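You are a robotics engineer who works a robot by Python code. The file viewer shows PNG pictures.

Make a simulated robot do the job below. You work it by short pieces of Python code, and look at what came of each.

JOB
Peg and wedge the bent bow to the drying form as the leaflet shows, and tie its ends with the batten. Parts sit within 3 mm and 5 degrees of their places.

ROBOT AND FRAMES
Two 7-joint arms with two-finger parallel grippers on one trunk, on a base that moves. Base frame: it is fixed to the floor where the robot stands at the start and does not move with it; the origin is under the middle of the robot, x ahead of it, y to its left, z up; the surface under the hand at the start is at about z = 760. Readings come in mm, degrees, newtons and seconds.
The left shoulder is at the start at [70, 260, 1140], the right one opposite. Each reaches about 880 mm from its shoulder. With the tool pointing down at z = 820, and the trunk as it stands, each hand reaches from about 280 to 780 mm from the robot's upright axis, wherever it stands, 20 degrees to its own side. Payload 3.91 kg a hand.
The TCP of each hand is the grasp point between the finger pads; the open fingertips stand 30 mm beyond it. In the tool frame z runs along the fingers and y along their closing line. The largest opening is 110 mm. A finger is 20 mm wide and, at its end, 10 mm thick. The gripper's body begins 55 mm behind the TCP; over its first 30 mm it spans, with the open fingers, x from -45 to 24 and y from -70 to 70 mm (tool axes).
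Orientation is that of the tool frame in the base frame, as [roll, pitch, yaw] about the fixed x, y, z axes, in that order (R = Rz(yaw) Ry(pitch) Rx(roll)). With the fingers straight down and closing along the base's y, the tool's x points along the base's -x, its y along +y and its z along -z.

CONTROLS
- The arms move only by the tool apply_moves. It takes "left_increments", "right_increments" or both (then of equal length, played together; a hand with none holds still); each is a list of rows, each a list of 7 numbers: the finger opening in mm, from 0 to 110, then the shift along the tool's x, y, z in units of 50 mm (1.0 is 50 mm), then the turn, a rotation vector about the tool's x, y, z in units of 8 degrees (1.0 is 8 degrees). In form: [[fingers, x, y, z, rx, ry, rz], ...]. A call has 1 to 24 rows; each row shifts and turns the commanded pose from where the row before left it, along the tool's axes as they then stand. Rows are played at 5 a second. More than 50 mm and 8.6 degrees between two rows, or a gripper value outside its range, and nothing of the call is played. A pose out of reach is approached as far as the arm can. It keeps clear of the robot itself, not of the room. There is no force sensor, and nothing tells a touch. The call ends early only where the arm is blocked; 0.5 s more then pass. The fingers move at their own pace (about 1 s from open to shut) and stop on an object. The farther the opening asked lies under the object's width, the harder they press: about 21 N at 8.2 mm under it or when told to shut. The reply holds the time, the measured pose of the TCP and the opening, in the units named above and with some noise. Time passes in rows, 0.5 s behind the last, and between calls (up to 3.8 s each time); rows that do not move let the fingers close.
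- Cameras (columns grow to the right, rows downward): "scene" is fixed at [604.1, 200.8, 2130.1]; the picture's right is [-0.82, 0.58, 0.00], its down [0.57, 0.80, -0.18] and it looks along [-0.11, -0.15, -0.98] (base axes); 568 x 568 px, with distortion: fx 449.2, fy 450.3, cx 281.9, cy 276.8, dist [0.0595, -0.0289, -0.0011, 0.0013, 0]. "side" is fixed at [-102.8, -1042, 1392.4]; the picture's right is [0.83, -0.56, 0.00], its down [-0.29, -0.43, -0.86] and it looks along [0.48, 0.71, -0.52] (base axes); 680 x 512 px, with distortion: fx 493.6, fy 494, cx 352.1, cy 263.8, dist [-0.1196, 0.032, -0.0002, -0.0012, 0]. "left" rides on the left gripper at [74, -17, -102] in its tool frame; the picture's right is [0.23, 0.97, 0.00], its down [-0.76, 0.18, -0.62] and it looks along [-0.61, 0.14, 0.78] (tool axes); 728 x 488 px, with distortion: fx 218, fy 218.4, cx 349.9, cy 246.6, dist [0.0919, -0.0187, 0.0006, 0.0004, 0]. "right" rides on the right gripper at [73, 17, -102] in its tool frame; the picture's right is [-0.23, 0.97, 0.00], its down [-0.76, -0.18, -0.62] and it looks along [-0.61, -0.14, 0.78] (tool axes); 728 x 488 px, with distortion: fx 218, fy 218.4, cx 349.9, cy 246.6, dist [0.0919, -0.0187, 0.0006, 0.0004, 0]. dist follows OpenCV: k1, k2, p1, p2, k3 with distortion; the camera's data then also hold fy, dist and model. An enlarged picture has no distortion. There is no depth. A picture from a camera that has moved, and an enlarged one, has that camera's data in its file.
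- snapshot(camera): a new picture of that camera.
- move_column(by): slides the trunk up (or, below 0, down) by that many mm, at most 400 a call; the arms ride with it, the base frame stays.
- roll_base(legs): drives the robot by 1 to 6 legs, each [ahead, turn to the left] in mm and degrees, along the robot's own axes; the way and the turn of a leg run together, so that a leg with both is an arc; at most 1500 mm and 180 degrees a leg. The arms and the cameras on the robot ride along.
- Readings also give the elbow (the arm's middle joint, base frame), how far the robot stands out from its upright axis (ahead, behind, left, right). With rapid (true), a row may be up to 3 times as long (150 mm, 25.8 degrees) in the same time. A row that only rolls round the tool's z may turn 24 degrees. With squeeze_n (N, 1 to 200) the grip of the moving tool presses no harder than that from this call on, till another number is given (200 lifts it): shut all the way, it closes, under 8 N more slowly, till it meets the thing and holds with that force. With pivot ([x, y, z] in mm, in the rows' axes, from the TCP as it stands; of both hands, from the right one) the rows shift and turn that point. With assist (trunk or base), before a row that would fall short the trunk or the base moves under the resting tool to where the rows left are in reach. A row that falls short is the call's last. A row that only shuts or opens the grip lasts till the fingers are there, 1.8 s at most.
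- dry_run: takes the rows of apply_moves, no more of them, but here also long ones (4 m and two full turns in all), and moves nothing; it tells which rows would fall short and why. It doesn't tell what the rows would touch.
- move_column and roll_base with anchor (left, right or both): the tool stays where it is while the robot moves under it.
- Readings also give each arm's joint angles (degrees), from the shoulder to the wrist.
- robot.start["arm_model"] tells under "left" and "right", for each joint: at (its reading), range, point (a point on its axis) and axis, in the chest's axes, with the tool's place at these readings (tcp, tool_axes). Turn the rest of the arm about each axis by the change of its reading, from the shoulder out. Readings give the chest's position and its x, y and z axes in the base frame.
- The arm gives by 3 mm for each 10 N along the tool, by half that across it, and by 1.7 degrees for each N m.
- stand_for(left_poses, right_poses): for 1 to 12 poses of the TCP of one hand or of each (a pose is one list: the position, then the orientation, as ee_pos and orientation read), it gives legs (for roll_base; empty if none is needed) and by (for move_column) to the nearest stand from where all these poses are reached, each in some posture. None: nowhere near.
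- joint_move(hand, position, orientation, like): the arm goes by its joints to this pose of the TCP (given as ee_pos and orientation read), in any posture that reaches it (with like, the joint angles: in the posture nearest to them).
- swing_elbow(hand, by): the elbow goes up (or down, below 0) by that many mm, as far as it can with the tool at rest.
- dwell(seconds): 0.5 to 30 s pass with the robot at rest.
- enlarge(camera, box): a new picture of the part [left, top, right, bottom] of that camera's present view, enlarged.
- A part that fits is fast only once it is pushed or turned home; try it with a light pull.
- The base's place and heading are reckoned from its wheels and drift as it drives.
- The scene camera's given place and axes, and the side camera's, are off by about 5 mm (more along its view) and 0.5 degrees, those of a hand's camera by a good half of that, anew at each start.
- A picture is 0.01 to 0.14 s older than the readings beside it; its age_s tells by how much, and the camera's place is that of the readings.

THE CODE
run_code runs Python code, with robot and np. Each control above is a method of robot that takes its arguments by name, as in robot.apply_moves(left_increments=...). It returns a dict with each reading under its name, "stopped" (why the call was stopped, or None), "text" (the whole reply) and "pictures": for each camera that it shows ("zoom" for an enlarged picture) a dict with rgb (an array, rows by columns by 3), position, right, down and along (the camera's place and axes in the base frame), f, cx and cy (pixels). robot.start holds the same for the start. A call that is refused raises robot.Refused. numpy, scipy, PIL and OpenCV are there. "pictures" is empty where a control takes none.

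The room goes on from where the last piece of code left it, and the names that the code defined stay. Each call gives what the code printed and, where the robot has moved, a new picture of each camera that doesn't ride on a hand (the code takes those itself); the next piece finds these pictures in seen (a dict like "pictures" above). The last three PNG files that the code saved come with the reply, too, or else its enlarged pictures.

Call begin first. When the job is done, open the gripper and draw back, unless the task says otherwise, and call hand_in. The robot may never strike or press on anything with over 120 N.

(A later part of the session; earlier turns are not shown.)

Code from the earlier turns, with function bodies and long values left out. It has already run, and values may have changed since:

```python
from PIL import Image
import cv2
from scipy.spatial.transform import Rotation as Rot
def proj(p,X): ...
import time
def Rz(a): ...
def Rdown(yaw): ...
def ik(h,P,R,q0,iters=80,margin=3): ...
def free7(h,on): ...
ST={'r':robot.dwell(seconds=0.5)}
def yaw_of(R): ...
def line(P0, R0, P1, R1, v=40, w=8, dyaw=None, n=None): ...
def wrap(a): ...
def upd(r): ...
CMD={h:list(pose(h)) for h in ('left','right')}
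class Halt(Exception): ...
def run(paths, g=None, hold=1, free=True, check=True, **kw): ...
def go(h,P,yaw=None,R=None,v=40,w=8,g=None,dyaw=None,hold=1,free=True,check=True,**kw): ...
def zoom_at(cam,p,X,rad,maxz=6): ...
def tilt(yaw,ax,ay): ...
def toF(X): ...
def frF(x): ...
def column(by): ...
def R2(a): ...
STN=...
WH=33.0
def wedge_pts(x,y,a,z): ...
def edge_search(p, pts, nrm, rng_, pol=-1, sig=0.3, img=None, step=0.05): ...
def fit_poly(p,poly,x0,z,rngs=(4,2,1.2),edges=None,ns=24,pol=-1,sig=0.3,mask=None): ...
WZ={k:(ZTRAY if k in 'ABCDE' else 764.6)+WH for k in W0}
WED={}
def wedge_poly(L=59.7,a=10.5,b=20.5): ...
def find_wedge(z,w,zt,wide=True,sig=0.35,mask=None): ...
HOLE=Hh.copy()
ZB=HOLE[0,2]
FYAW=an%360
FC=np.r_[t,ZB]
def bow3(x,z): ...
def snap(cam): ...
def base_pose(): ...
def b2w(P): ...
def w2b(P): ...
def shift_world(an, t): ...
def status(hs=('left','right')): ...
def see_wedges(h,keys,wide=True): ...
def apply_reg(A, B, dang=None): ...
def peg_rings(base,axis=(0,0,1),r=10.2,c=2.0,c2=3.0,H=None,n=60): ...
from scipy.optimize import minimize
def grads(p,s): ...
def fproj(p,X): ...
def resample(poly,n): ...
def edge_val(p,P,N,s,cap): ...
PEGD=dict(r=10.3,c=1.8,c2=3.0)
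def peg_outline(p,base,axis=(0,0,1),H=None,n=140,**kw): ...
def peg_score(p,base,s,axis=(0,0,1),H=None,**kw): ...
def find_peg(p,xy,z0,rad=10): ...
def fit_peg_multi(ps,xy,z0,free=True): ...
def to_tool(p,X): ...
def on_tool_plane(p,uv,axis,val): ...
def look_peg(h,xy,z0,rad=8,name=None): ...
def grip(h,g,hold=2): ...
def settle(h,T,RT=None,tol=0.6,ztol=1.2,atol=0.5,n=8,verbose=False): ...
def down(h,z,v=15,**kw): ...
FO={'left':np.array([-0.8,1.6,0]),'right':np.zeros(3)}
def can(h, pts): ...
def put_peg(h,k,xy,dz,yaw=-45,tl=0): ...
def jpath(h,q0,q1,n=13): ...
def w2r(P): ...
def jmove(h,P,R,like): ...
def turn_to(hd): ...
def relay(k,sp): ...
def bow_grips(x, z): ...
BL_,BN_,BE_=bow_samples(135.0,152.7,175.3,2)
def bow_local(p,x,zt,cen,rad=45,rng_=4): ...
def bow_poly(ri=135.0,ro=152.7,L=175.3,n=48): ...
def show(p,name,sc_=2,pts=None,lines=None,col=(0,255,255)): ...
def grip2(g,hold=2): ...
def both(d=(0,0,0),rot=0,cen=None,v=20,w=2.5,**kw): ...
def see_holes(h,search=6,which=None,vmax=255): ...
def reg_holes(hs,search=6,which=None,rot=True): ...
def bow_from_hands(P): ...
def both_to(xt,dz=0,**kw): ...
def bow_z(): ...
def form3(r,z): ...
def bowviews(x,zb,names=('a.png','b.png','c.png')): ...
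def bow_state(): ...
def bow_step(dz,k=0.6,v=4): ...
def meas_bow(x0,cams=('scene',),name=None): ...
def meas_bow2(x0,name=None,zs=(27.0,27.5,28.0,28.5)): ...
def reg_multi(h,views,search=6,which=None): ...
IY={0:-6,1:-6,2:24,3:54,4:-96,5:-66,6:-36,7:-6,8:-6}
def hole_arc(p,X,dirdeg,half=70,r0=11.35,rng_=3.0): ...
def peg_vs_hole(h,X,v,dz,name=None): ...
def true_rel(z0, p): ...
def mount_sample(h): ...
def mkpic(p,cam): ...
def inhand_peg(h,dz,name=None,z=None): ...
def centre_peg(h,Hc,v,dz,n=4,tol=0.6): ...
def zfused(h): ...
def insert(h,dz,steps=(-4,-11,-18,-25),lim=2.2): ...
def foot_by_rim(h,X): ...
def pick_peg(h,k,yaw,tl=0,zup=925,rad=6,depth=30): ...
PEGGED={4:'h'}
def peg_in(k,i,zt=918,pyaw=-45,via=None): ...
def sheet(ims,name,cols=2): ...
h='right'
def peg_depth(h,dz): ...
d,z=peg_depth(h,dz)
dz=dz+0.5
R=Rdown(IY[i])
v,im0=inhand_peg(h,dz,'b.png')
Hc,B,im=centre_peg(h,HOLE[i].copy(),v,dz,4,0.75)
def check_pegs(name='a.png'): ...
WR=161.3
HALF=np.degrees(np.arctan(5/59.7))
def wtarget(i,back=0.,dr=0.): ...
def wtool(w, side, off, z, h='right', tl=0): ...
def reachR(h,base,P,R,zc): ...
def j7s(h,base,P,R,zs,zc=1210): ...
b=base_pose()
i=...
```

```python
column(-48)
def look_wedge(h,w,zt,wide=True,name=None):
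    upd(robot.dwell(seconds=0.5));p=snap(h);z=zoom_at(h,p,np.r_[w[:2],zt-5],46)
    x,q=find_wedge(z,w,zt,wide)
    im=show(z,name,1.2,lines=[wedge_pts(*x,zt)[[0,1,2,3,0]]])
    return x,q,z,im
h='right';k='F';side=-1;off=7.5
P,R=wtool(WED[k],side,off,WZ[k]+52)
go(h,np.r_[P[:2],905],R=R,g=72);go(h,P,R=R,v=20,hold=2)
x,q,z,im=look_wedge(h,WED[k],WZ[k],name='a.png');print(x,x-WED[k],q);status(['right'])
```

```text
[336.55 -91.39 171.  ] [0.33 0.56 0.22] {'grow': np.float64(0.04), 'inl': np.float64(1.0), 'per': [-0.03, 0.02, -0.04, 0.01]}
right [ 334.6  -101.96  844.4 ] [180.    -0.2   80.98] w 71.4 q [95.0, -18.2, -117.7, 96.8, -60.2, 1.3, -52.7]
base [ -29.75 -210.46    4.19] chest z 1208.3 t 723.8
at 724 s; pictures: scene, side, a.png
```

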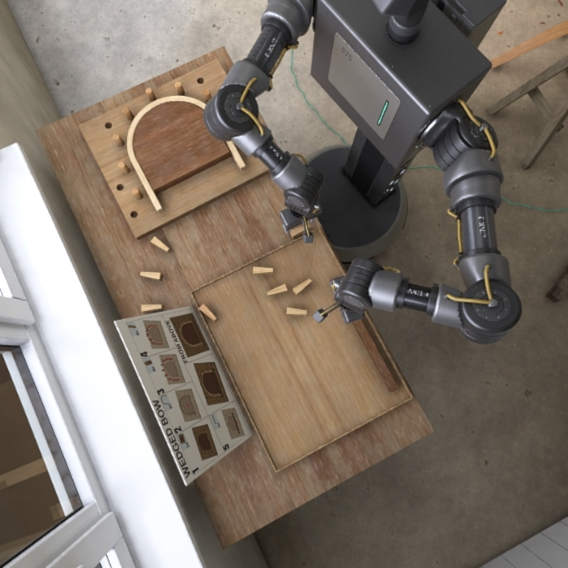

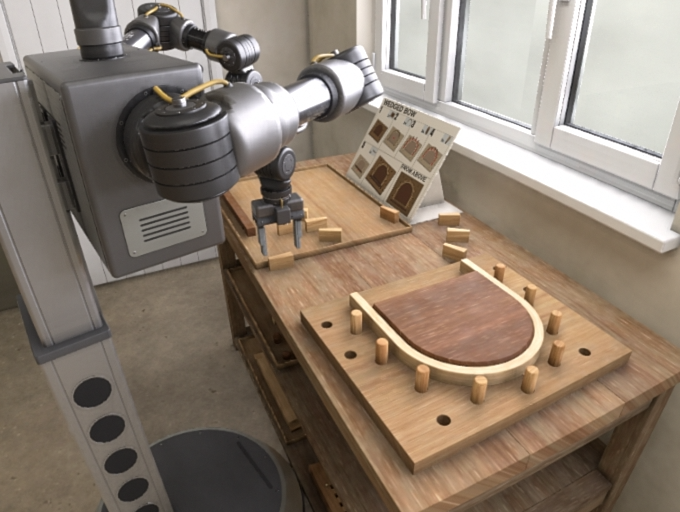

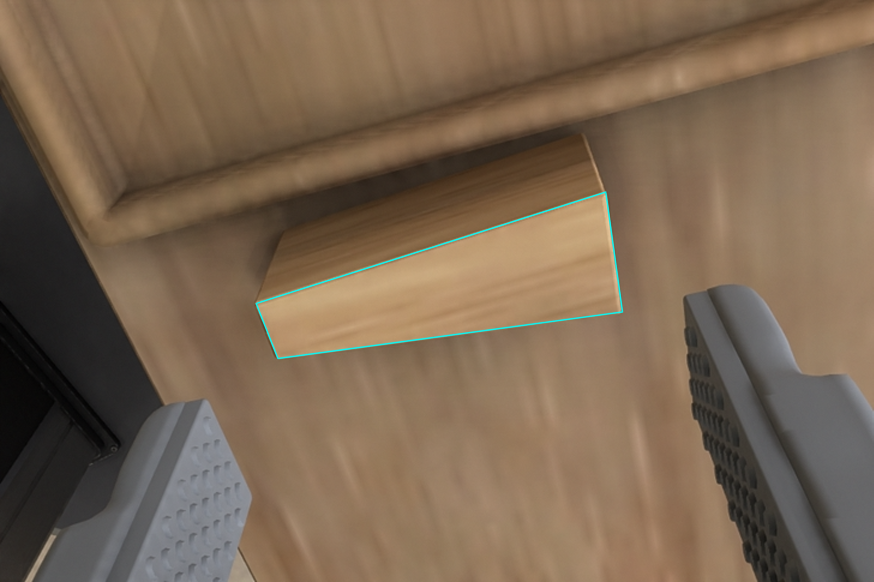

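```python
def adopt(h,z,k=0.8):
    P,R=z['tcp'];Pc,Rc=CMD[h]
    CMD[h]=[Pc+k*(P-Pc),Rot.from_rotvec(0.6*Rot.from_matrix(R@Rc.T).as_rotvec()).as_matrix()@Rc]
def wedge_box(v,side):
    # tool frame; v = x of centre, y of centre, turn (deg), z of top, roll about its length (deg)
    q=wedge_poly()@R2(90*side+v[2]).T*np.array([1,1]);top=np.c_[q,np.zeros(4)];bot=top+[0,0,WH]
    Rr=Rot.from_rotvec([0,v[4],0],degrees=True).as_matrix();c=np.array([v[0],v[1],v[3]]);m=np.array([0,0,9.])
    return (top-m)@Rr.T+m+c,(bot-m)@Rr.T+m+c
def seg_score(p,A,B,s,n=40,a0=0.12,a1=0.88):
    t=np.linspace(a0,a1,n)[:,None];uv=fproj(p,A+t*(B-A));d=uv[-1]-uv[0];d/=np.linalg.norm(d)
    return edge_val(p,uv,np.tile([d[1],-d[0]],(n,1)),s,1.5).mean()
def inhand_wedge(h,v0,side,name=None,z=None,bottom=True,rng_=2.0):
    if z is None:
        p=snap(h);P,R=p['tcp'];z=zoom_at(h,p,P+R@np.array([v0[0],0,v0[3]+12]),46)
    P,R=z['tcp'];v0=np.array(v0,float)
    def edges(v):
        t,b=wedge_box(v,side);E=[(t[1],t[2]),(t[0],t[3])]
        if bottom: E.append((b[1],b[2]) if t[1,0]>t[0,0] else (b[0],b[3]))
        return [(P+R@a,P+R@c) for a,c in E]
    def full(u): return np.array([u[0],v0[1],u[1],u[2],u[3]])
    def f(u,s): return -np.mean([seg_score(z,a,c,s) for a,c in edges(full(u))])+0.012*(u[2]-v0[3])**2+0.004*u[3]**2
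    best=None
    for dx in (-rng_,-rng_/2,0,rng_/2,rng_):
        u=np.array([v0[0]+dx,v0[2],v0[3],0])
        for s in (3.0,1.2):
            r=minimize(f,u,args=(s,),method='Nelder-Mead',options=dict(xatol=0.02,fatol=1e-4,maxfev=300,initial_simplex=np.r_[[u],u+np.eye(4)*0.5]));u=r.x
        if best is None or r.fun<best[0]: best=(r.fun,u)
    v=full(best[1]);sc_=[round(float(seg_score(z,a,c,1.2)),2) for a,c in edges(v)]
    t,b=wedge_box(v,side);W=lambda X:P+X@R.T
    im=show(z,name,1.2,lines=[W(t[[0,1,2,3,0]]),W(b[[0,1,2,3,0]])])
    print('  in hand',v,sc_);return v,sc_,im
WED[k]=x;adopt(h,z);depth=18
P,R=wtool(WED[k],side,off,WZ[k]+30-depth)
go(h,np.r_[P[:2],WZ[k]+36],R=R,v=12,free=False);go(h,P,R=R,v=10,hold=2,free=False)
x,q,z,im=look_wedge(h,WED[k],WZ[k],False,name='a.png');print(x-WED[k],q,to_tool(z,np.r_[x[:2],WZ[k]]),wrap(x[2]+90*side-yaw_of(z['tcp'][1])))
```

```text
[-1.15 -0.21  0.07] {'grow': np.float64(0.17), 'inl': np.float64(0.85), 'per': [-0.0, -0.02, 0.03, -0.03]} [ 8.41 -0.17 12.74] 0.07199831355026731
at 726 s; pictures: scene, side, a.png
```

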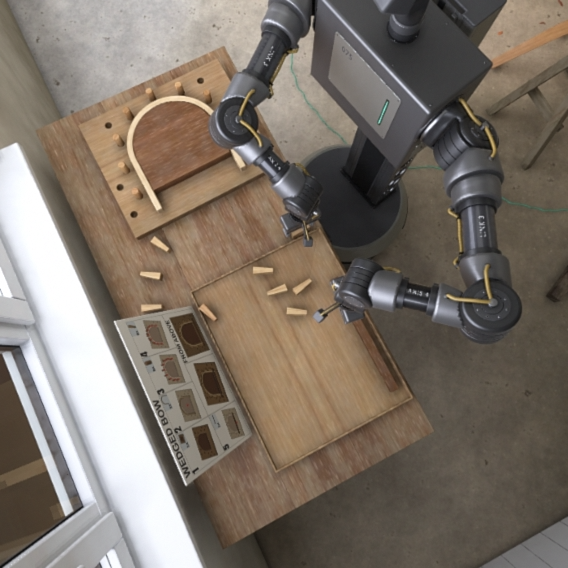

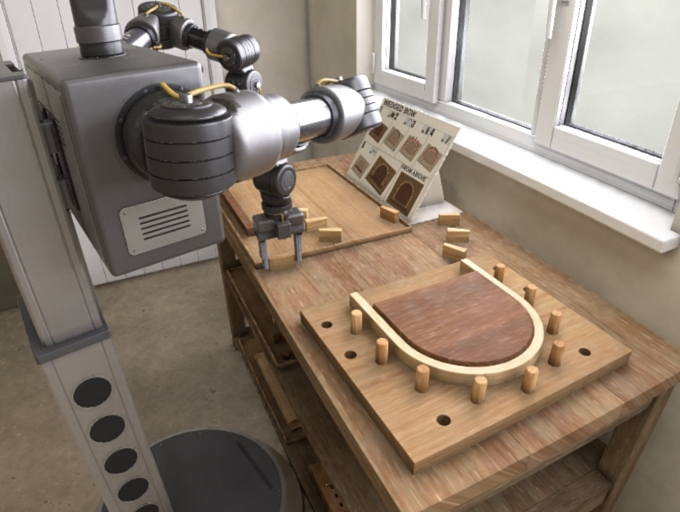

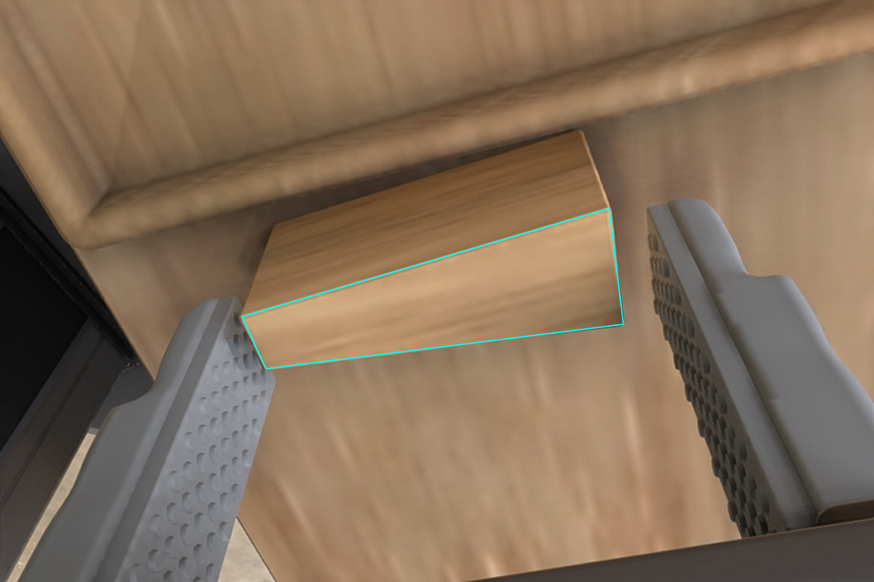

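```python
def tmove(h,d,v=5,hold=3):
    P,R=CMD[h];return run({h:line(P,R,P+R@np.array(d,float),R,v=v)},hold=hold,free=False,check=False)
tmove(h,(1.1,-0.4,0))
x,q,z,im=look_wedge(h,WED[k],WZ[k],False);c_=to_tool(z,np.r_[x[:2],WZ[k]]);print(c_)
ztop=0.5*(c_[2]+CMD[h][0][2]-WZ[k])
print(grip(h,45))
v0=np.array([c_[0],FO[h][1],0,ztop,0])
v,s_,im=inhand_wedge(h,v0,side,'a.png')
down(h,CMD[h][0][2]+12,v=6);down(h,905,v=25)
v,s_,im=inhand_wedge(h,v0,side,'b.png')
```

```text
[ 7.3   0.39 11.94]
58.8
  in hand [ 7.55  0.3  -0.09 11.17  0.08] [0.69, 0.72, 0.82]
  in hand [ 8.81  0.3   0.23 13.   -2.37] [0.66, 0.68, 0.74]
at 731 s; pictures: scene, side, a.png, b.png
```

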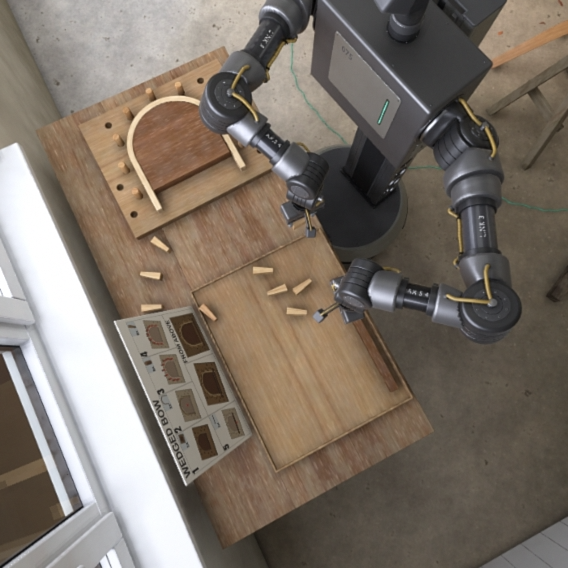

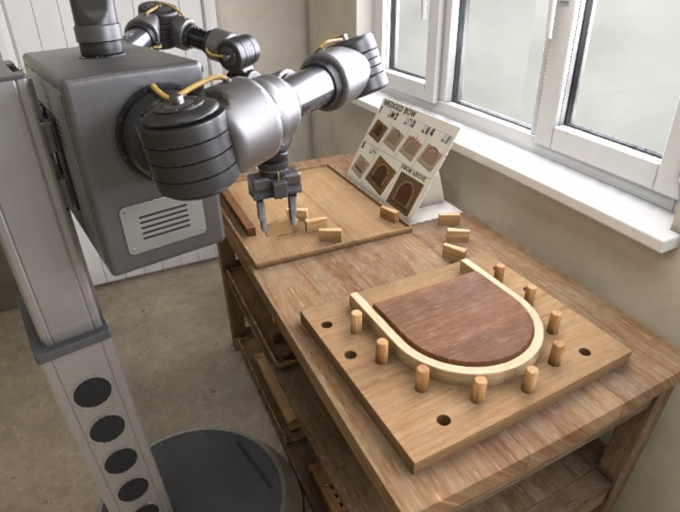

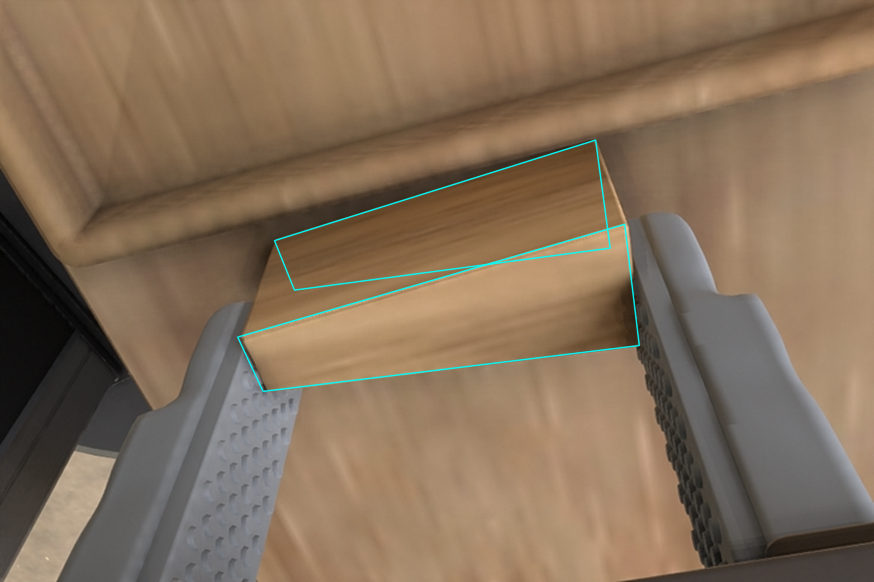

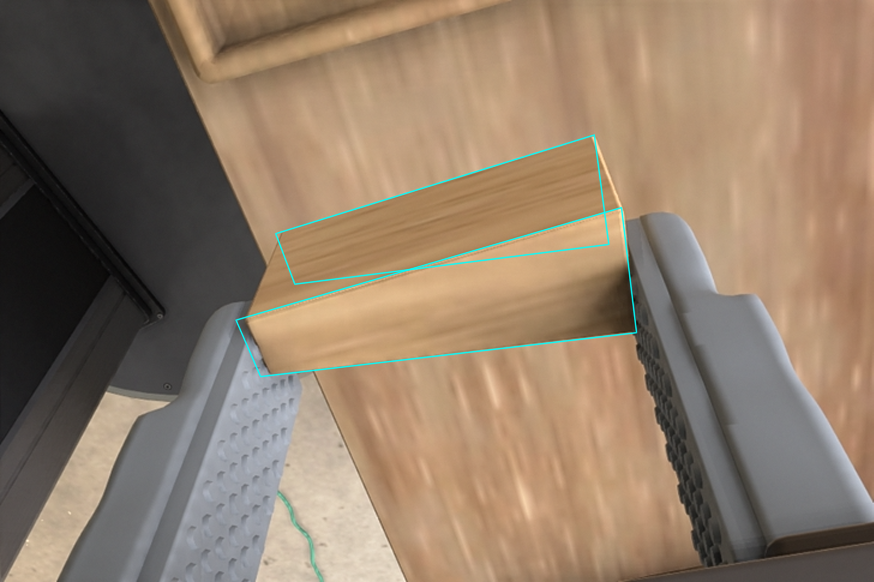

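```python
def inhand_top(h,v0,side,name=None,z=None):
    # full top face (4 edges) and the near bottom edge, depth free
    if z is None:
        p=snap(h);P,R=p['tcp'];z=zoom_at(h,p,P+R@np.array([v0[0],0,v0[3]+12]),46)
    P,R=z['tcp'];v0=np.array(v0,float)
    def edges(v):
        t,b=wedge_box(v,side);n=(1,2) if t[1,0]>t[0,0] else (0,3)
        E=[(t[1],t[2]),(t[0],t[3]),(b[n[0]],b[n[1]]),(t[0],t[1]),(t[2],t[3]),(t[n[0]],b[n[0]]),(t[n[1]],b[n[1]])]
        return [(P+R@a,P+R@c) for a,c in E]
    wts=np.array([1,1,1,.5,.5,.5,.5]);wts/=wts.sum()
    def f(u,s): return -np.dot(wts,[seg_score(z,a,c,s,24) for a,c in edges(u)])+0.0005*(u[3]-v0[3])**2+0.002*u[4]**2+0.002*(u[1]-v0[1])**2
    res=[]
    for dzz in (0,3,6):
        for dx in (-1,0.5):
            u=v0+np.array([dx,0,0,dzz,0])
            for s in (3.0,1.2):
                r=minimize(f,u,args=(s,),method='Nelder-Mead',options=dict(xatol=0.02,fatol=1e-4,maxfev=350,initial_simplex=np.r_[[u],u+np.diag([.5,.3,.4,1,.7])]));u=r.x
            res.append((r.fun,u))
    res.sort(key=lambda a:a[0]);v=res[0][1];sc_=[round(float(seg_score(z,a,c,1.2)),2) for a,c in edges(v)]
    t,b=wedge_box(v,side);W=lambda X:P+X@R.T
    im=show(z,name,1.2,lines=[W(t[[0,1,2,3,0]]),W(b[[0,1,2,3,0]])])
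    print('  in hand',v,sc_,'w',ST['r'][h+'_gripper_width']);return v,sc_,im
t0=time.time();v,s_,im=inhand_top(h,v0,side,'a.png');print(time.time()-t0)
upd(robot.dwell(seconds=3));v,s_,im=inhand_top(h,v0,side)
go(h,(400,-250,905),R=Rdown(35),v=25,w=5);v,s_,im=inhand_top(h,v0,side,'b.png')
```

```text
in hand [ 7.7   0.63  0.27 15.24 -1.95] [0.61, 0.65, 0.73, 0.83, 0.67, 0.74, 0.79] w 58.8
5.8155107498168945
  in hand [ 7.7   0.63  0.28 15.24 -1.95] [0.61, 0.65, 0.72, 0.83, 0.67, 0.76, 0.8] w 58.8
  in hand [ 6.9   0.62  0.44 16.38 -0.46] [0.79, 0.59, 0.83, 0.88, 0.78, 0.83, 0.89] w 58.8
at 737 s; pictures: scene, side, a.png, b.png
```

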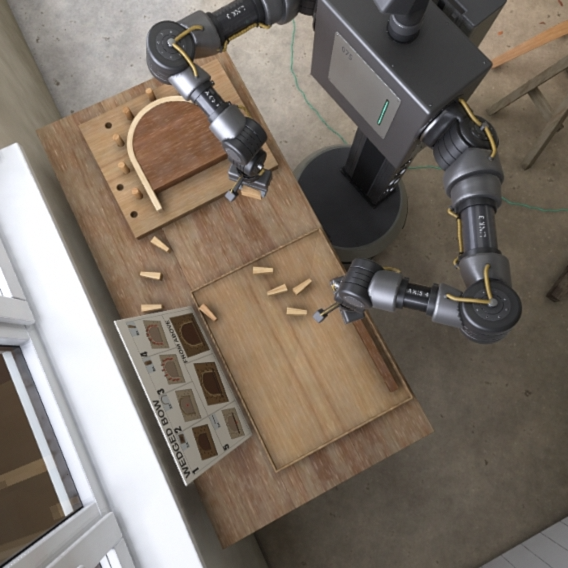

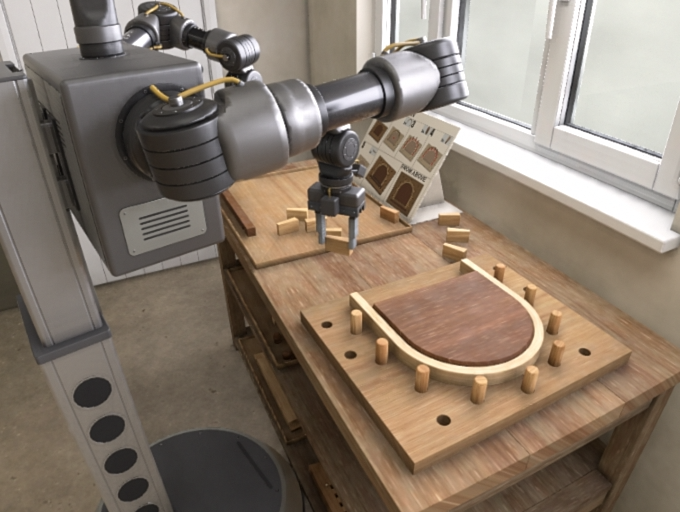

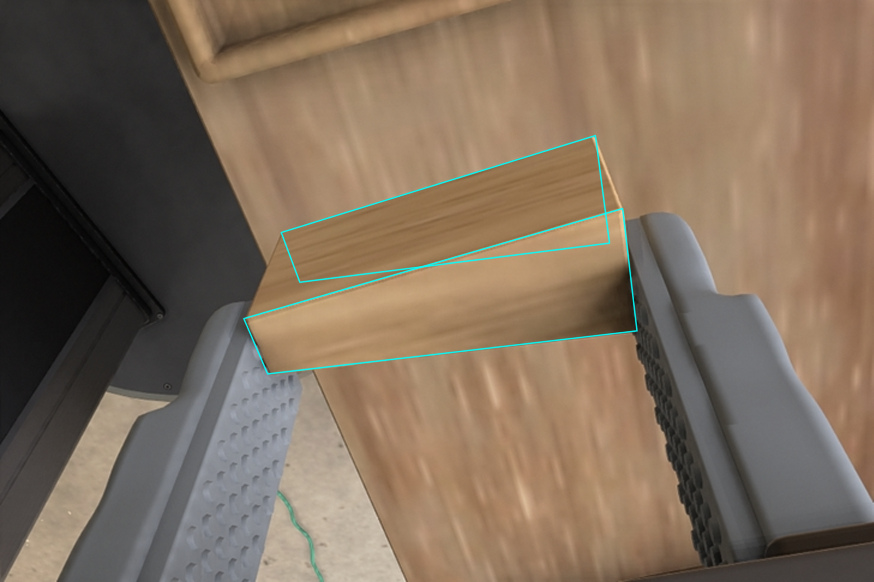

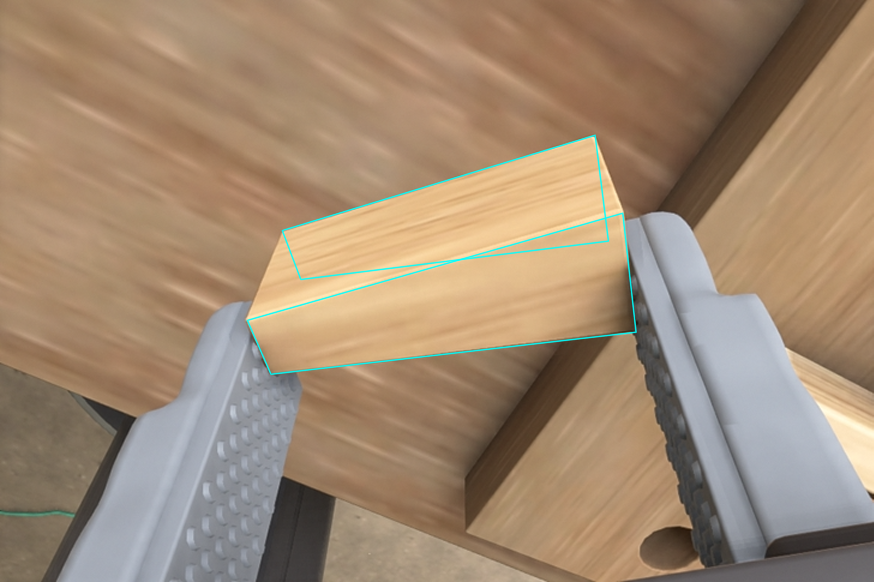

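```python
BOWP=np.r_[frF((0.35,-0.85,0))[:2],FYAW-0.05]
def stn_axes(i):
    an=FYAW+STN[i][0];return -R2(an)[:,1],R2(an)[:,0]   # t (toward the thin end), n (outward)
def pegtop_score(p,xy,s):
    rg=peg_rings((xy[0],xy[1],ZB-25),n=32,**PEGD);low=rg[2]-[0,0,9]
    uv=fproj(p,np.vstack([rg[2],rg[3],low]));hull=uv[cv2.convexHull(uv.astype(np.float32),returnPoints=False)[:,0]]
    P,N=resample(hull,100);P2,N2=resample(fproj(p,rg[3][:-1]),60)
    return 0.7*edge_val(p,P,N,s,1.5).mean()+0.3*edge_val(p,P2,N2,s,1.5).mean()
def find_pegtop(p,xy,rad=6):
    g=sorted([(pegtop_score(p,(xy[0]+dx,xy[1]+dy),3.0),xy[0]+dx,xy[1]+dy) for dx in np.arange(-rad,rad+.1,1.) for dy in np.arange(-rad,rad+.1,1.)],reverse=True);res=[]
    for b in g[:3]:
        x=np.array(b[1:])
        for s in (2.0,1.1): r=minimize(lambda x:-pegtop_score(p,x,s),x,method='Nelder-Mead',options=dict(xatol=0.02,fatol=1e-4,initial_simplex=x+np.array([[0,0],[.4,0],[0,.4]])));x=r.x
        res.append((-r.fun,x))
    res.sort(key=lambda a:-a[0]);return res[0][1],res[0][0]
def bow_edge(p,i,shift,half=22,rng_=5,zt=29.0):
    t,n=stn_axes(i);P=BL_@R2(BOWP[2]).T+BOWP[:2]+shift;N=BN_@R2(BOWP[2]).T
    c=HOLE[i][:2]+shift-n*36;m=(np.abs((P-c)@t)<half)&(np.abs((P-c)@n)<20)&(BE_<6)
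    s,st=edge_search(p,np.c_[P[m],np.full(m.sum(),ZB+zt)],np.c_[N[m],np.zeros(m.sum())],rng_,-1,0.25)
    sg=N[m]@n;out=[]
    for sel in (sg>0,sg<0):
        d=(s/sg)[sel&(st>0)];out+=[float(np.median(d)),float(np.median(np.abs(d-np.median(d))))] if len(d)>4 else [np.nan,np.nan]
    return np.array(out)
def held_pose(tcp,v,side):
    P,R=tcp;t,b=wedge_box(v,side);B=P+b@R.T;T=P+t@R.T
    ax=(T[0]+T[1]-T[2]-T[3]);return np.r_[(B.mean(0)+T.mean(0))[:2]/2,np.degrees(np.arctan2(ax[1],ax[0]))],B[:,2].mean()-ZB,B.mean(0)[:2]
def tcp_for_wedge(w,v,side,zb):
    R=Rdown(w[2]+90*side+v[2]);t,b=wedge_box(v,side);c=(t.mean(0)+b.mean(0))/2
    return np.r_[w[:2]-(R@c)[:2],ZB+zb+b[:,2].mean()],R
v=np.array([7.3,0.6,0.35,15.8,-1.0]);i=0
P,R=tcp_for_wedge(wtarget(i,12),v,side,52)
print(held_pose((P,R),v,side),wtarget(i,12))
go(h,np.r_[P[:2],905],R=R,v=25,w=5);go(h,P,R=R,v=10,hold=2);upd(robot.dwell(seconds=0.5))
t_,n_=stn_axes(i)
p=snap(h);z=zoom_at(h,p,np.r_[HOLE[i][:2]-n_*25-t_*10,ZB+45],55)
print('bow edge',bow_edge(z,i,np.zeros(2)));w_,zb,_=held_pose(z['tcp'],v,side);print(w_-wtarget(i,12),zb)
v2,s_,im=inhand_top(h,v,side,None,z)
tt,bb=wedge_box(v,side);Wd_=lambda X:z['tcp'][0]+X@z['tcp'][1].T
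show(z,'a.png',1.6,lines=[bow3(BOWP,ZB+29),Wd_(tt[[0,1,2,3,0]]),Wd_(bb[[0,1,2,3,0]])]);
sd=snap('side');zs=zoom_at('side',sd,HOLE[i]+[10,0,50],55);show(zs,'b.png',1.5,lines=[Wd_(tt[[0,1,2,3,0]]),Wd_(bb[[0,1,2,3,0]])]);
```

```text
(array([ 343.76, -442.28,   79.01]), np.float64(52.0), array([ 343.48, -442.22])) [ 343.76 -442.28   79.01]
bow edge [-0.2   0.08  0.23  0.13]
[ 0.99 -1.05  0.16] 53.73351758619299
  in hand [ 6.82  0.45  0.18 16.84 -0.22] [0.76, 0.68, 0.87, 0.84, 0.84, 0.85, 0.84] w 58.8
at 741 s; pictures: scene, side, a.png, b.png
```

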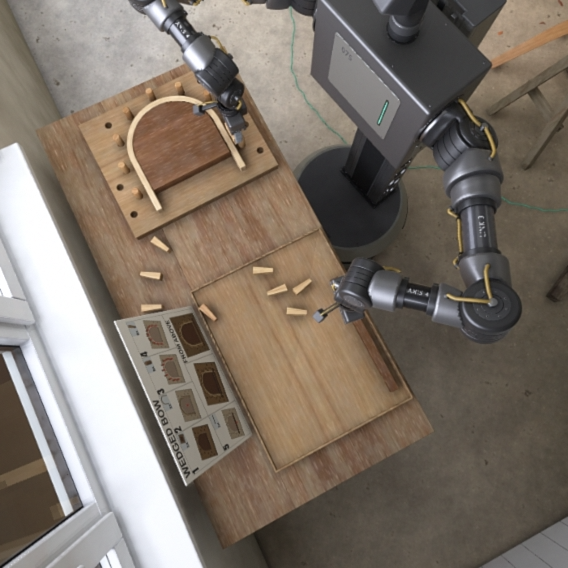

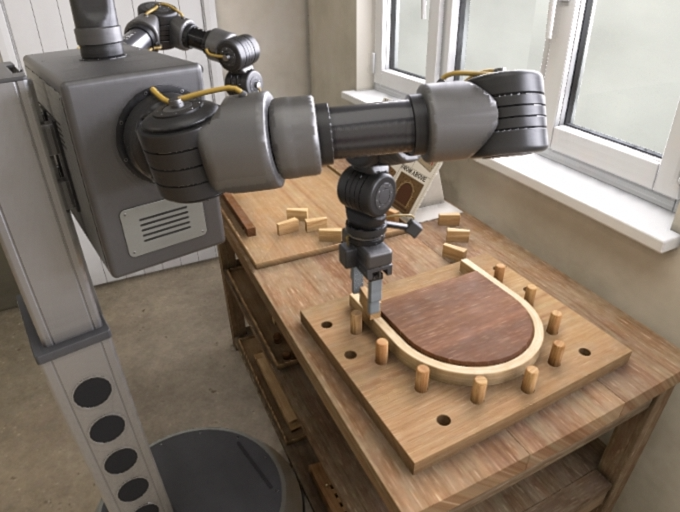

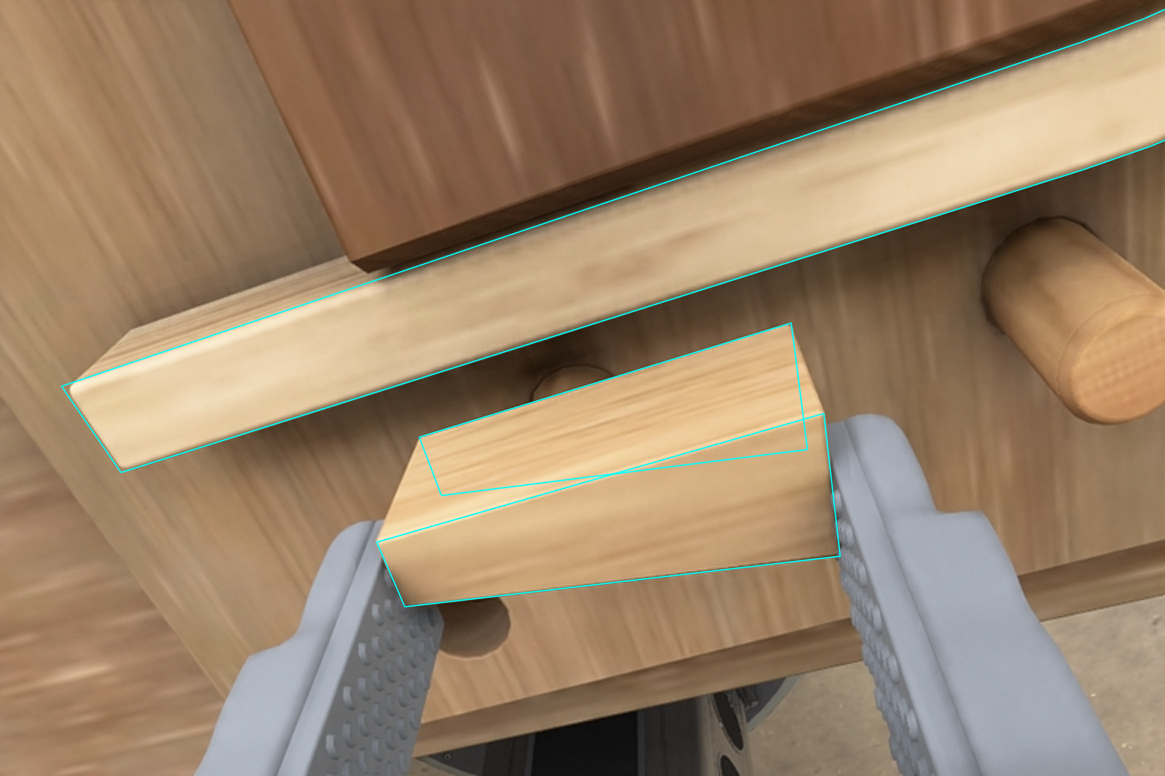

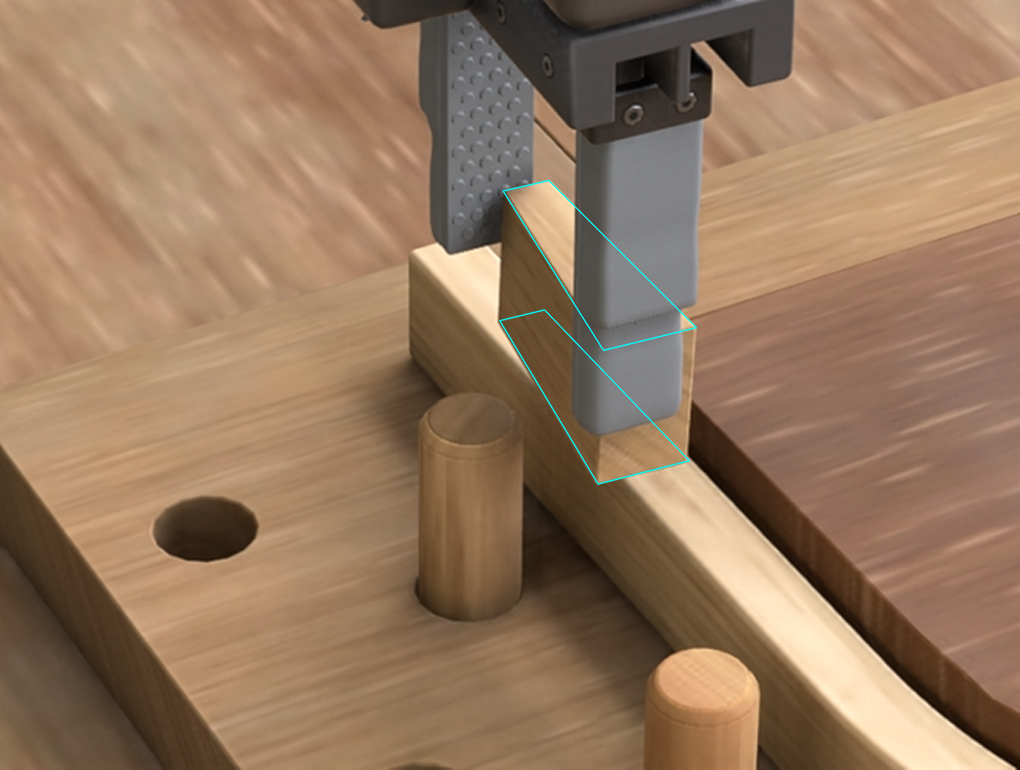

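```python
def stn_look(h,i,v,side,shift,use_peg,use_bow,rad=5):
    t,n=stn_axes(i);p=snap(h);w_,zb,_=held_pose(p['tcp'],v,side)
    z=zoom_at(h,p,np.r_[HOLE[i][:2]+shift-n*(20 if side<0 else 12)-t*6,ZB+min(zb,20)+28],52)
    shift=np.array(shift,float);msg='';rr=[]
    if use_peg:
        x,s=find_pegtop(z,HOLE[i][:2]+shift,rad);d=x-HOLE[i][:2];msg+=' peg(t,n) %.1f %.1f s%.2f'%(d@t,d@n,s)
        if s>0.36: shift=shift+t*((d-shift)@t);rr.append(d@n)
        else: msg+=' UNSURE'
    if use_bow:
        e=bow_edge(z,i,shift,rng_=rad);msg+=' bow %s'%e
        if e[1]<0.35 and e[3]<0.5 and abs(e[0]-e[2])<1.6: rr.append(shift@n+(e[0]+e[2])/2)
        else: msg+=' UNSURE'
    if rr: shift=shift+n*(np.mean(rr)-shift@n)
    w_,zb,_=held_pose(z['tcp'],v,side);d=w_[:2]-shift-wtarget(i)[:2]
    print('  st%d zb %.1f wedge t %.1f n %.1f a %.1f |'%(i,zb,d@t,d@n,wrap(w_[2]-wtarget(i)[2])),'shift',shift,msg)
    tt,bb=wedge_box(v,side);W=lambda X:z['tcp'][0]+X@z['tcp'][1].T
    im=show(z,None,1.2,lines=[bow3(BOWP+np.r_[shift,0],ZB+29),W(tt[[0,1,2,3,0]])]+peg_rings(np.r_[HOLE[i][:2]+shift,ZB-25],**PEGD)[3:])
    return dict(shift=shift,w=w_,zb=zb,z=z,im=im,ok=len(rr)>0,t=d@t,n=d@n)
def stn_move(h,i,L,back,zb=None,v=4,gain=0.85):
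    w=wtarget(i,back);e=w[:2]+L['shift']-L['w'][:2];t,n=stn_axes(i)
    et=e@t;en=e@n;d=t*(et if abs(et)>3 else gain*et)+n*gain*en
    da=wrap(w[2]-L['w'][2]);da=da*0.8 if abs(da)>0.3 else 0
    P,R=CMD[h];run({h:line(P,R,P+np.r_[d,0 if zb is None else zb-L['zb']],Rz(da)@R,v=v)},hold=3,free=False,check=False)
    return np.array([et,en])
def lower(h,dzs,lim=2.5,v=4):
    for d in dzs:
        P,R=CMD[h];run({h:line(P,R,P+[0,0,d],R,v=v)},hold=2,free=False,check=False)
        e=zfused(h)-CMD[h][0];print('   lag',e)
        if e[2]>lim: raise Halt('blocked while lowering')
v=np.array([7.0,0.5,0.25,16.3,-0.5])
L=stn_look(h,i,v,side,np.zeros(2),False,True);CMD[h][0][2]+=0.6*(L['z']['tcp'][0][2]-CMD[h][0][2])
stn_move(h,i,L,12);L=stn_look(h,i,v,side,L['shift'],False,True)
stn_move(h,i,L,12,zb=35);L=stn_look(h,i,v,side,L['shift'],False,True)
Image.fromarray(L['im']).save('a.png')
if abs(L['n']-1.0)>0.7:
    stn_move(h,i,L,12);L=stn_look(h,i,v,side,L['shift'],False,True)
if abs(L['n']-1.0)>1.1: raise Halt('not centred')
lower(h,(-9,-12,-(L['zb']-21-2.5)))
L=stn_look(h,i,v,side,L['shift'],True,True);Image.fromarray(L['im']).save('b.png')
```

```text
st0 zb 53.2 wedge t -12.8 n 0.1 a 0.3 | shift [-0.06  0.01]  bow [-0.15  0.15  0.28  0.13]
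  st0 zb 52.6 wedge t -11.2 n 1.0 a 0.3 | shift [-0.98  0.11]  bow [0.63 0.13 1.23 0.1 ]
  st0 zb 34.6 wedge t -12.5 n 0.4 a -0.2 | shift [-0.01  0.  ]  bow [-1.45  0.08 -0.5   0.1 ]
   lag [ 0.67  1.56 -0.95]
   lag [ 0.59  1.23 -0.39]
   lag [ 0.78 -0.25 -0.21]
  st0 zb 2.8 wedge t -11.7 n 1.7 a -0.3 | shift [ 0.49 -0.85]  peg(t,n) -0.8 -0.5 s0.56 bow [-1.    0.05 -0.25  0.08]
at 747 s; pictures: scene, side, a.png, b.png
```

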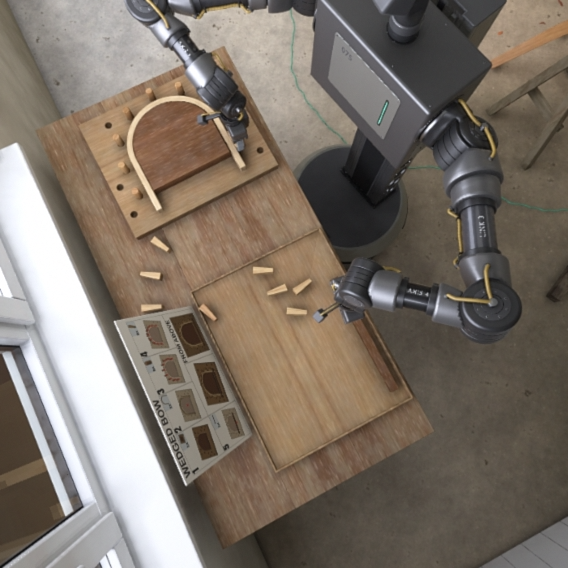

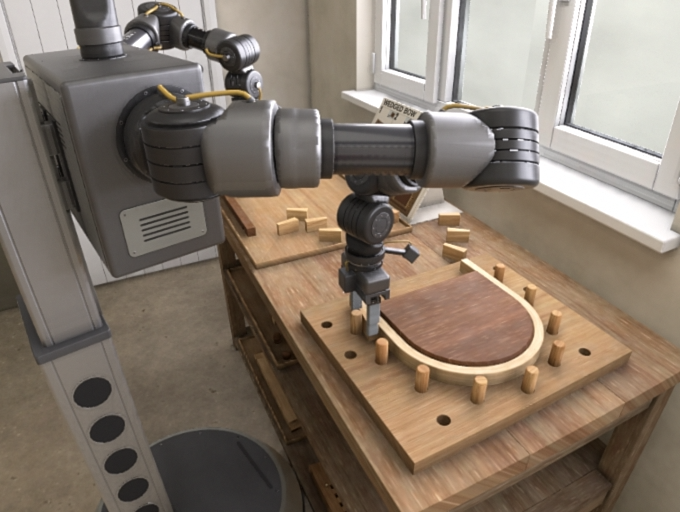

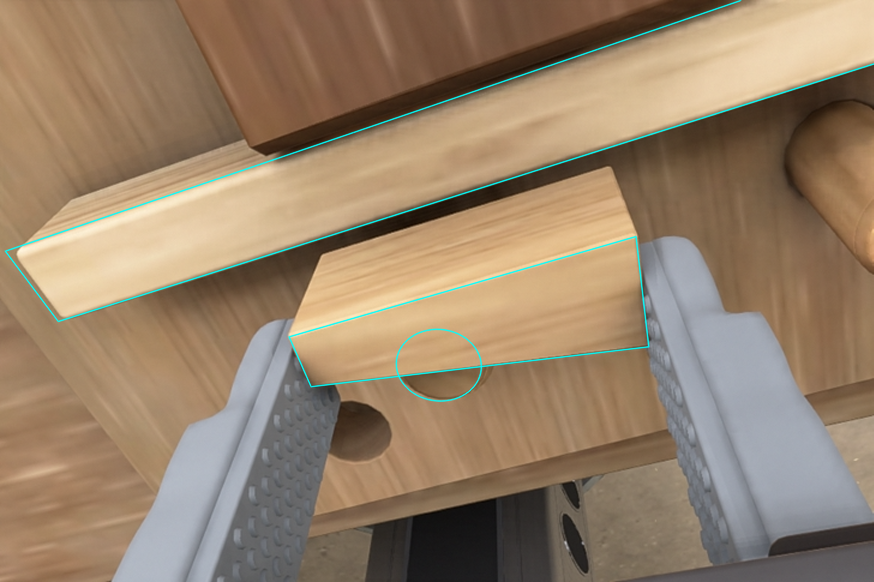

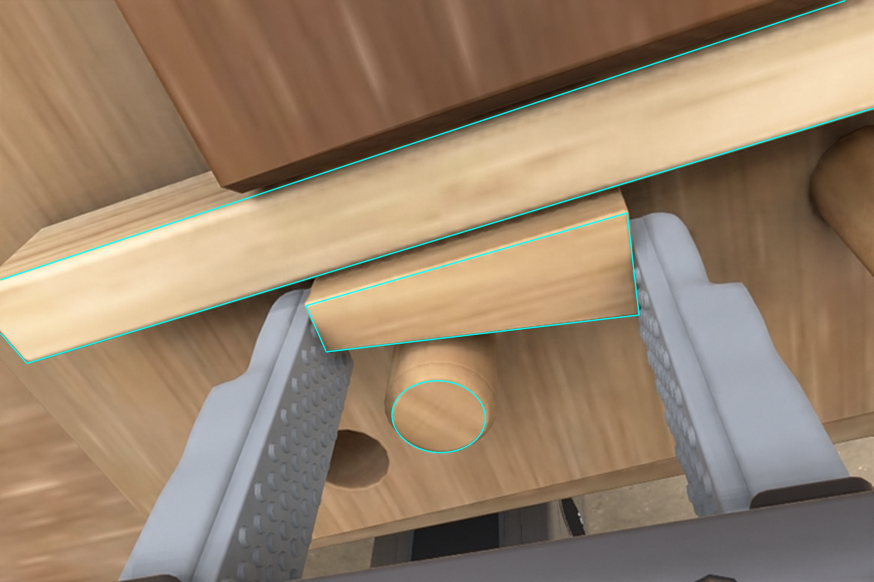

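```python
stn_move(h,i,L,0,zb=1.8,v=3);L=stn_look(h,i,v,side,L['shift'],True,True)
if abs(L['t'])>0.7 or abs(L['n'])>0.7:
    stn_move(h,i,L,0);L=stn_look(h,i,v,side,L['shift'],True,True)
lower(h,(-(L['zb']+0.8),),lim=9,v=2);L=stn_look(h,i,v,side,L['shift'],True,True)
grip(h,66,2)
down(h,CMD[h][0][2]+22,v=6,free=False);down(h,ZB+45+48,v=12,free=False)
def wedge_report(i,cams=('scene','side'),tiles=None):
    t,n=stn_axes(i);w=wtarget(i);out={}
    for c_ in cams:
        p=snap(c_);z=zoom_at(c_,p,np.r_[w[:2],ZB+30],50)
        try: x,q=fit_poly(z,wedge_poly(),w,ZB+WH,(3,2,1.2),sig=0.4)
        except np.linalg.LinAlgError: continue
        d=x[:2]-w[:2];print('  wedge',i,c_,'t %.1f n %.1f a %.1f'%(d@t,d@n,wrap(x[2]-w[2])),q);out[c_]=x
        if tiles is not None:
            im=show(z,None,1.5 if c_=='scene' else 0.9,lines=[wedge_pts(*w,ZB+WH)[[0,1,2,3,0]]]);u=proj(z,[np.r_[w[:2],ZB+30]])[0]*(1.5 if c_=='scene' else 0.9)
            tiles.append(cv2.getRectSubPix(im,(380,380),(float(u[0]),float(u[1]))))
    return out
upd(robot.dwell(seconds=0.5));tiles=[];wedge_report(0,('right','side'),tiles)
go(h,(450,-200,910),0);wedge_report(0,('scene','side'),tiles);sheet(tiles,'a.png',2)
```

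```text
st0 zb 1.8 wedge t 0.9 n -0.3 a -0.2 | shift [-0.38 -0.37]  peg(t,n) -0.4 0.3 s0.61 bow [-0.7   0.05  1.3   0.05] UNSURE
  st0 zb 1.6 wedge t -0.0 n 0.1 a -0.2 | shift [ 1.19 -0.98]  peg(t,n) -0.8 -1.3 s0.58 bow [-3.1   0.05 -1.28  0.08] UNSURE
   lag [ 0.41  1.28 -0.26]
  st0 zb -0.7 wedge t 0.3 n 0.6 a -0.3 | shift [ 0.09 -0.36]  peg(t,n) -0.3 -0.1 s0.58 bow [-0.18  0.08  1.83  0.1 ] UNSURE
  wedge 0 right t -0.3 n 0.0 a -0.4 {'grow': np.float64(0.32), 'inl': np.float64(0.7), 'per': [-0.21, 0.9, -0.14, 0.05]}
  wedge 0 side t -0.2 n -0.7 a -0.1 {'grow': np.float64(-0.08), 'inl': np.float64(0.7), 'per': [0.13, -0.22, 0.27, -0.03]}
  wedge 0 scene t -3.2 n 2.3 a -0.6 {'grow': np.float64(-0.27), 'inl': np.float64(0.58), 'per': [0.18, -0.06, 0.04, -0.34]}
  wedge 0 side t -0.2 n -0.7 a 0.1 {'grow': np.float64(-0.07), 'inl': np.float64(0.73), 'per': [0.15, -0.31, 0.22, -0.05]}
at 757 s; pictures: scene, side, a.png
```

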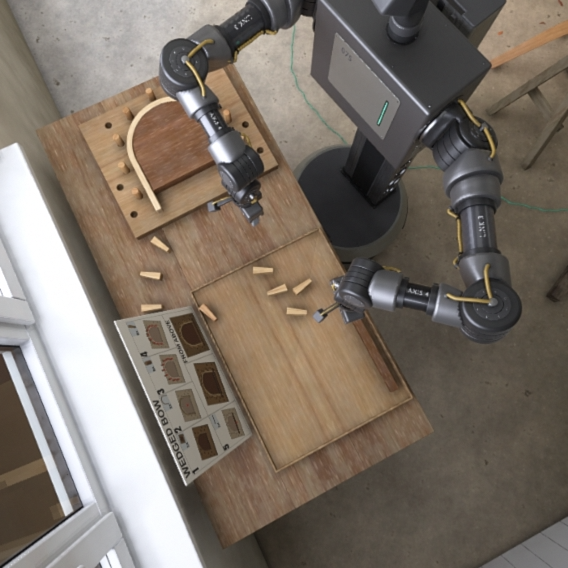

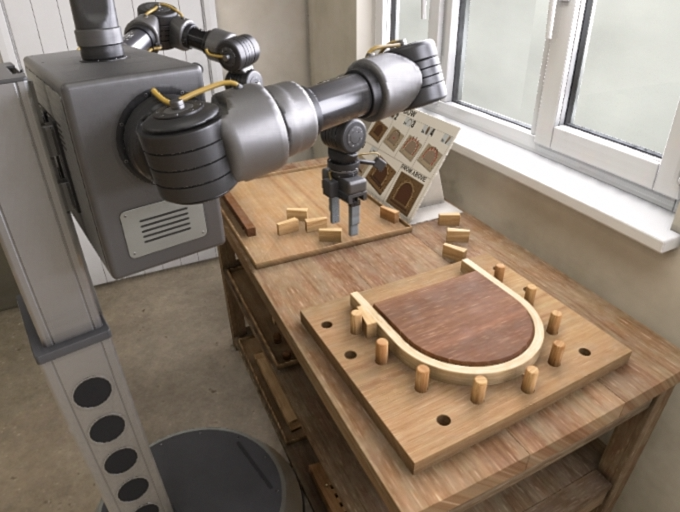

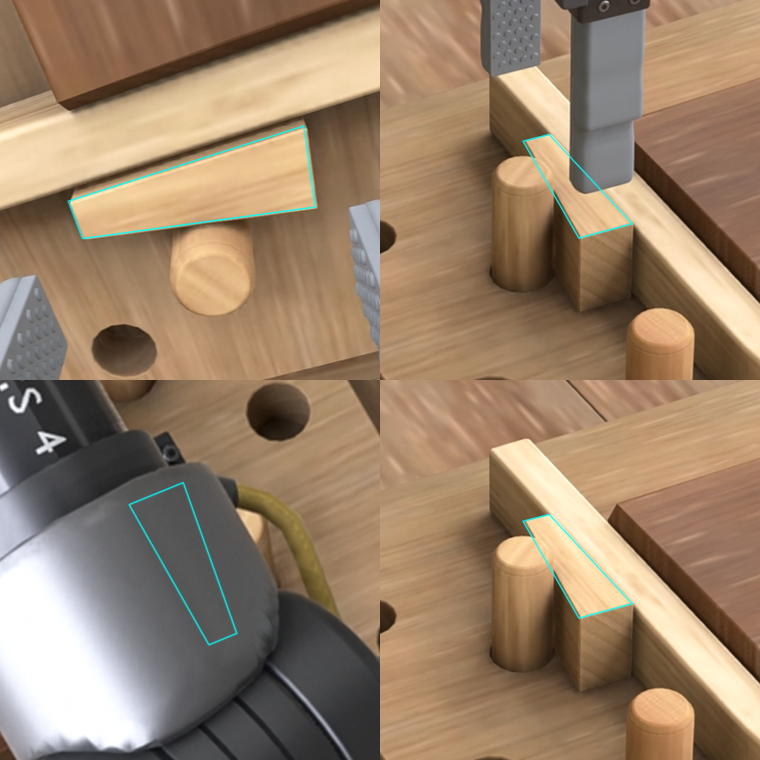

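```python
def find_wedge(z,w,zt,wide=True,sig=0.35,mask=None):
    best=None;G=(-8,-4,0,4,8) if wide else (0,)
    for dx in G:
        for dy in G:
            try: x,q=fit_poly(z,wedge_poly(),(w[0]+dx,w[1]+dy,w[2]),zt,(4,2.5,1.5,1.0),sig=sig,mask=mask)
            except np.linalg.LinAlgError: continue
            s=q['inl']-abs(q['grow'])*0.3
            if best is None or s>best[2]: best=(x,q,s)
    return best[0],best[1]
def goy(h,P,R,v=35,w=7,**kw):
    # turn the way that keeps joint 7 in range
    q7=ST['r'][h+'_joint angles'][6];d=wrap(yaw_of(R)-yaw_of(CMD[h][1]));sg=-1 if h=='right' else 1
    b=base_pose();qe=reachR(h,b,np.array(P,float),R,ST['r']['chest position'][2])
    if qe is not None:
        d=min((d,d-360,d+360),key=lambda x:abs(q7+sg*x-qe[6]))
    return go(h,P,R=R,dyaw=d,v=v,w=w,**kw)
def pick_wedge(k,side,off,opening=72,depth=19,h='right'):
    P,R=wtool(WED[k],side,off,WZ[k]+54)
    goy(h,np.r_[P[:2],905],R,g=opening);go(h,P,R=R,v=20,hold=2)
    x,q,z,im=look_wedge(h,WED[k],WZ[k]);print('pick',k,x-WED[k],q['inl'],q['grow'])
    if q['inl']<0.8 or abs(q['grow'])>0.5 or abs(wrap(x[2]-WED[k][2]))>3: Image.fromarray(im).save('a.png');raise Halt('wedge unsure')
    adopt(h,z);w=x
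    P,R=wtool(w,side,off,WZ[k]+37);go(h,P,R=R,v=10,free=False,hold=2)
    x,q,z,im=look_wedge(h,w,WZ[k],False);c_=to_tool(z,np.r_[x[:2],WZ[k]]);e=np.array([c_[0]+side*off,c_[1]-FO[h][1]]);print('  above',c_,q['inl'])
    if q['inl']<0.7 or np.abs(e).max()>3: Image.fromarray(im).save('a.png');raise Halt('off')
    if np.abs(e).max()>0.6: tmove(h,(0.85*e[0],0.85*e[1],0))
    down(h,CMD[h][0][2]-(c_[2]+37)/2+30-depth,v=8,free=False,hold=2)
    x,q,z,im=look_wedge(h,x,WZ[k],False);c_=to_tool(z,np.r_[x[:2],WZ[k]]);e=np.array([c_[0]+side*off,c_[1]-FO[h][1]]);print('  round',c_,q['inl'])
    if q['inl']>0.65 and 0.9<np.abs(e).max()<3:
        tmove(h,(0.85*e[0],0.85*e[1],0));x,q,z,im=look_wedge(h,x,WZ[k],False);c_=to_tool(z,np.r_[x[:2],WZ[k]]);print('  round',c_,q['inl'])
    wd=grip(h,45);upd(robot.dwell(seconds=1.0));print('  grip',wd,ST['r'][h+'_gripper_width'])
    if not 57<wd<60.5: raise Halt('grip width')
    v0=np.array([c_[0],0.45,0,0.5*(c_[2]+CMD[h][0][2]-WZ[k]),0])
    down(h,CMD[h][0][2]+8,v=2.5,free=False);down(h,905,v=20)
    v,s_,im=inhand_top(h,v0,side,'b.png');print('  expected',v0)
    return v0,v
def carry_pose(): return b2w((490,-230,905))
h='right'
go(h,carry_pose(),base_pose()[2]);turn_to(35)
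v0,v=pick_wedge('D',-1,7.3)
```

```text
base [ -29.65 -210.96   34.03] [-23.4, -214.3, 34.1]
pick D [ 1.16 -3.6  -0.33] 1.0 0.13
  above [ 6.04 -0.07 37.81] 1.0
  round [ 8.23  0.3  12.25] 1.0
  round [ 6.63  0.18 12.87] 1.0
  grip 59.2 59.2
  in hand [ 7.17  0.63  0.02 11.56 -0.25] [0.69, 0.7, 0.62, 0.87, 0.68, 0.68, 0.84] w 59.2
  expected [ 6.63  0.45  0.   11.73  0.  ]
at 775 s; pictures: scene, side, b.png
```

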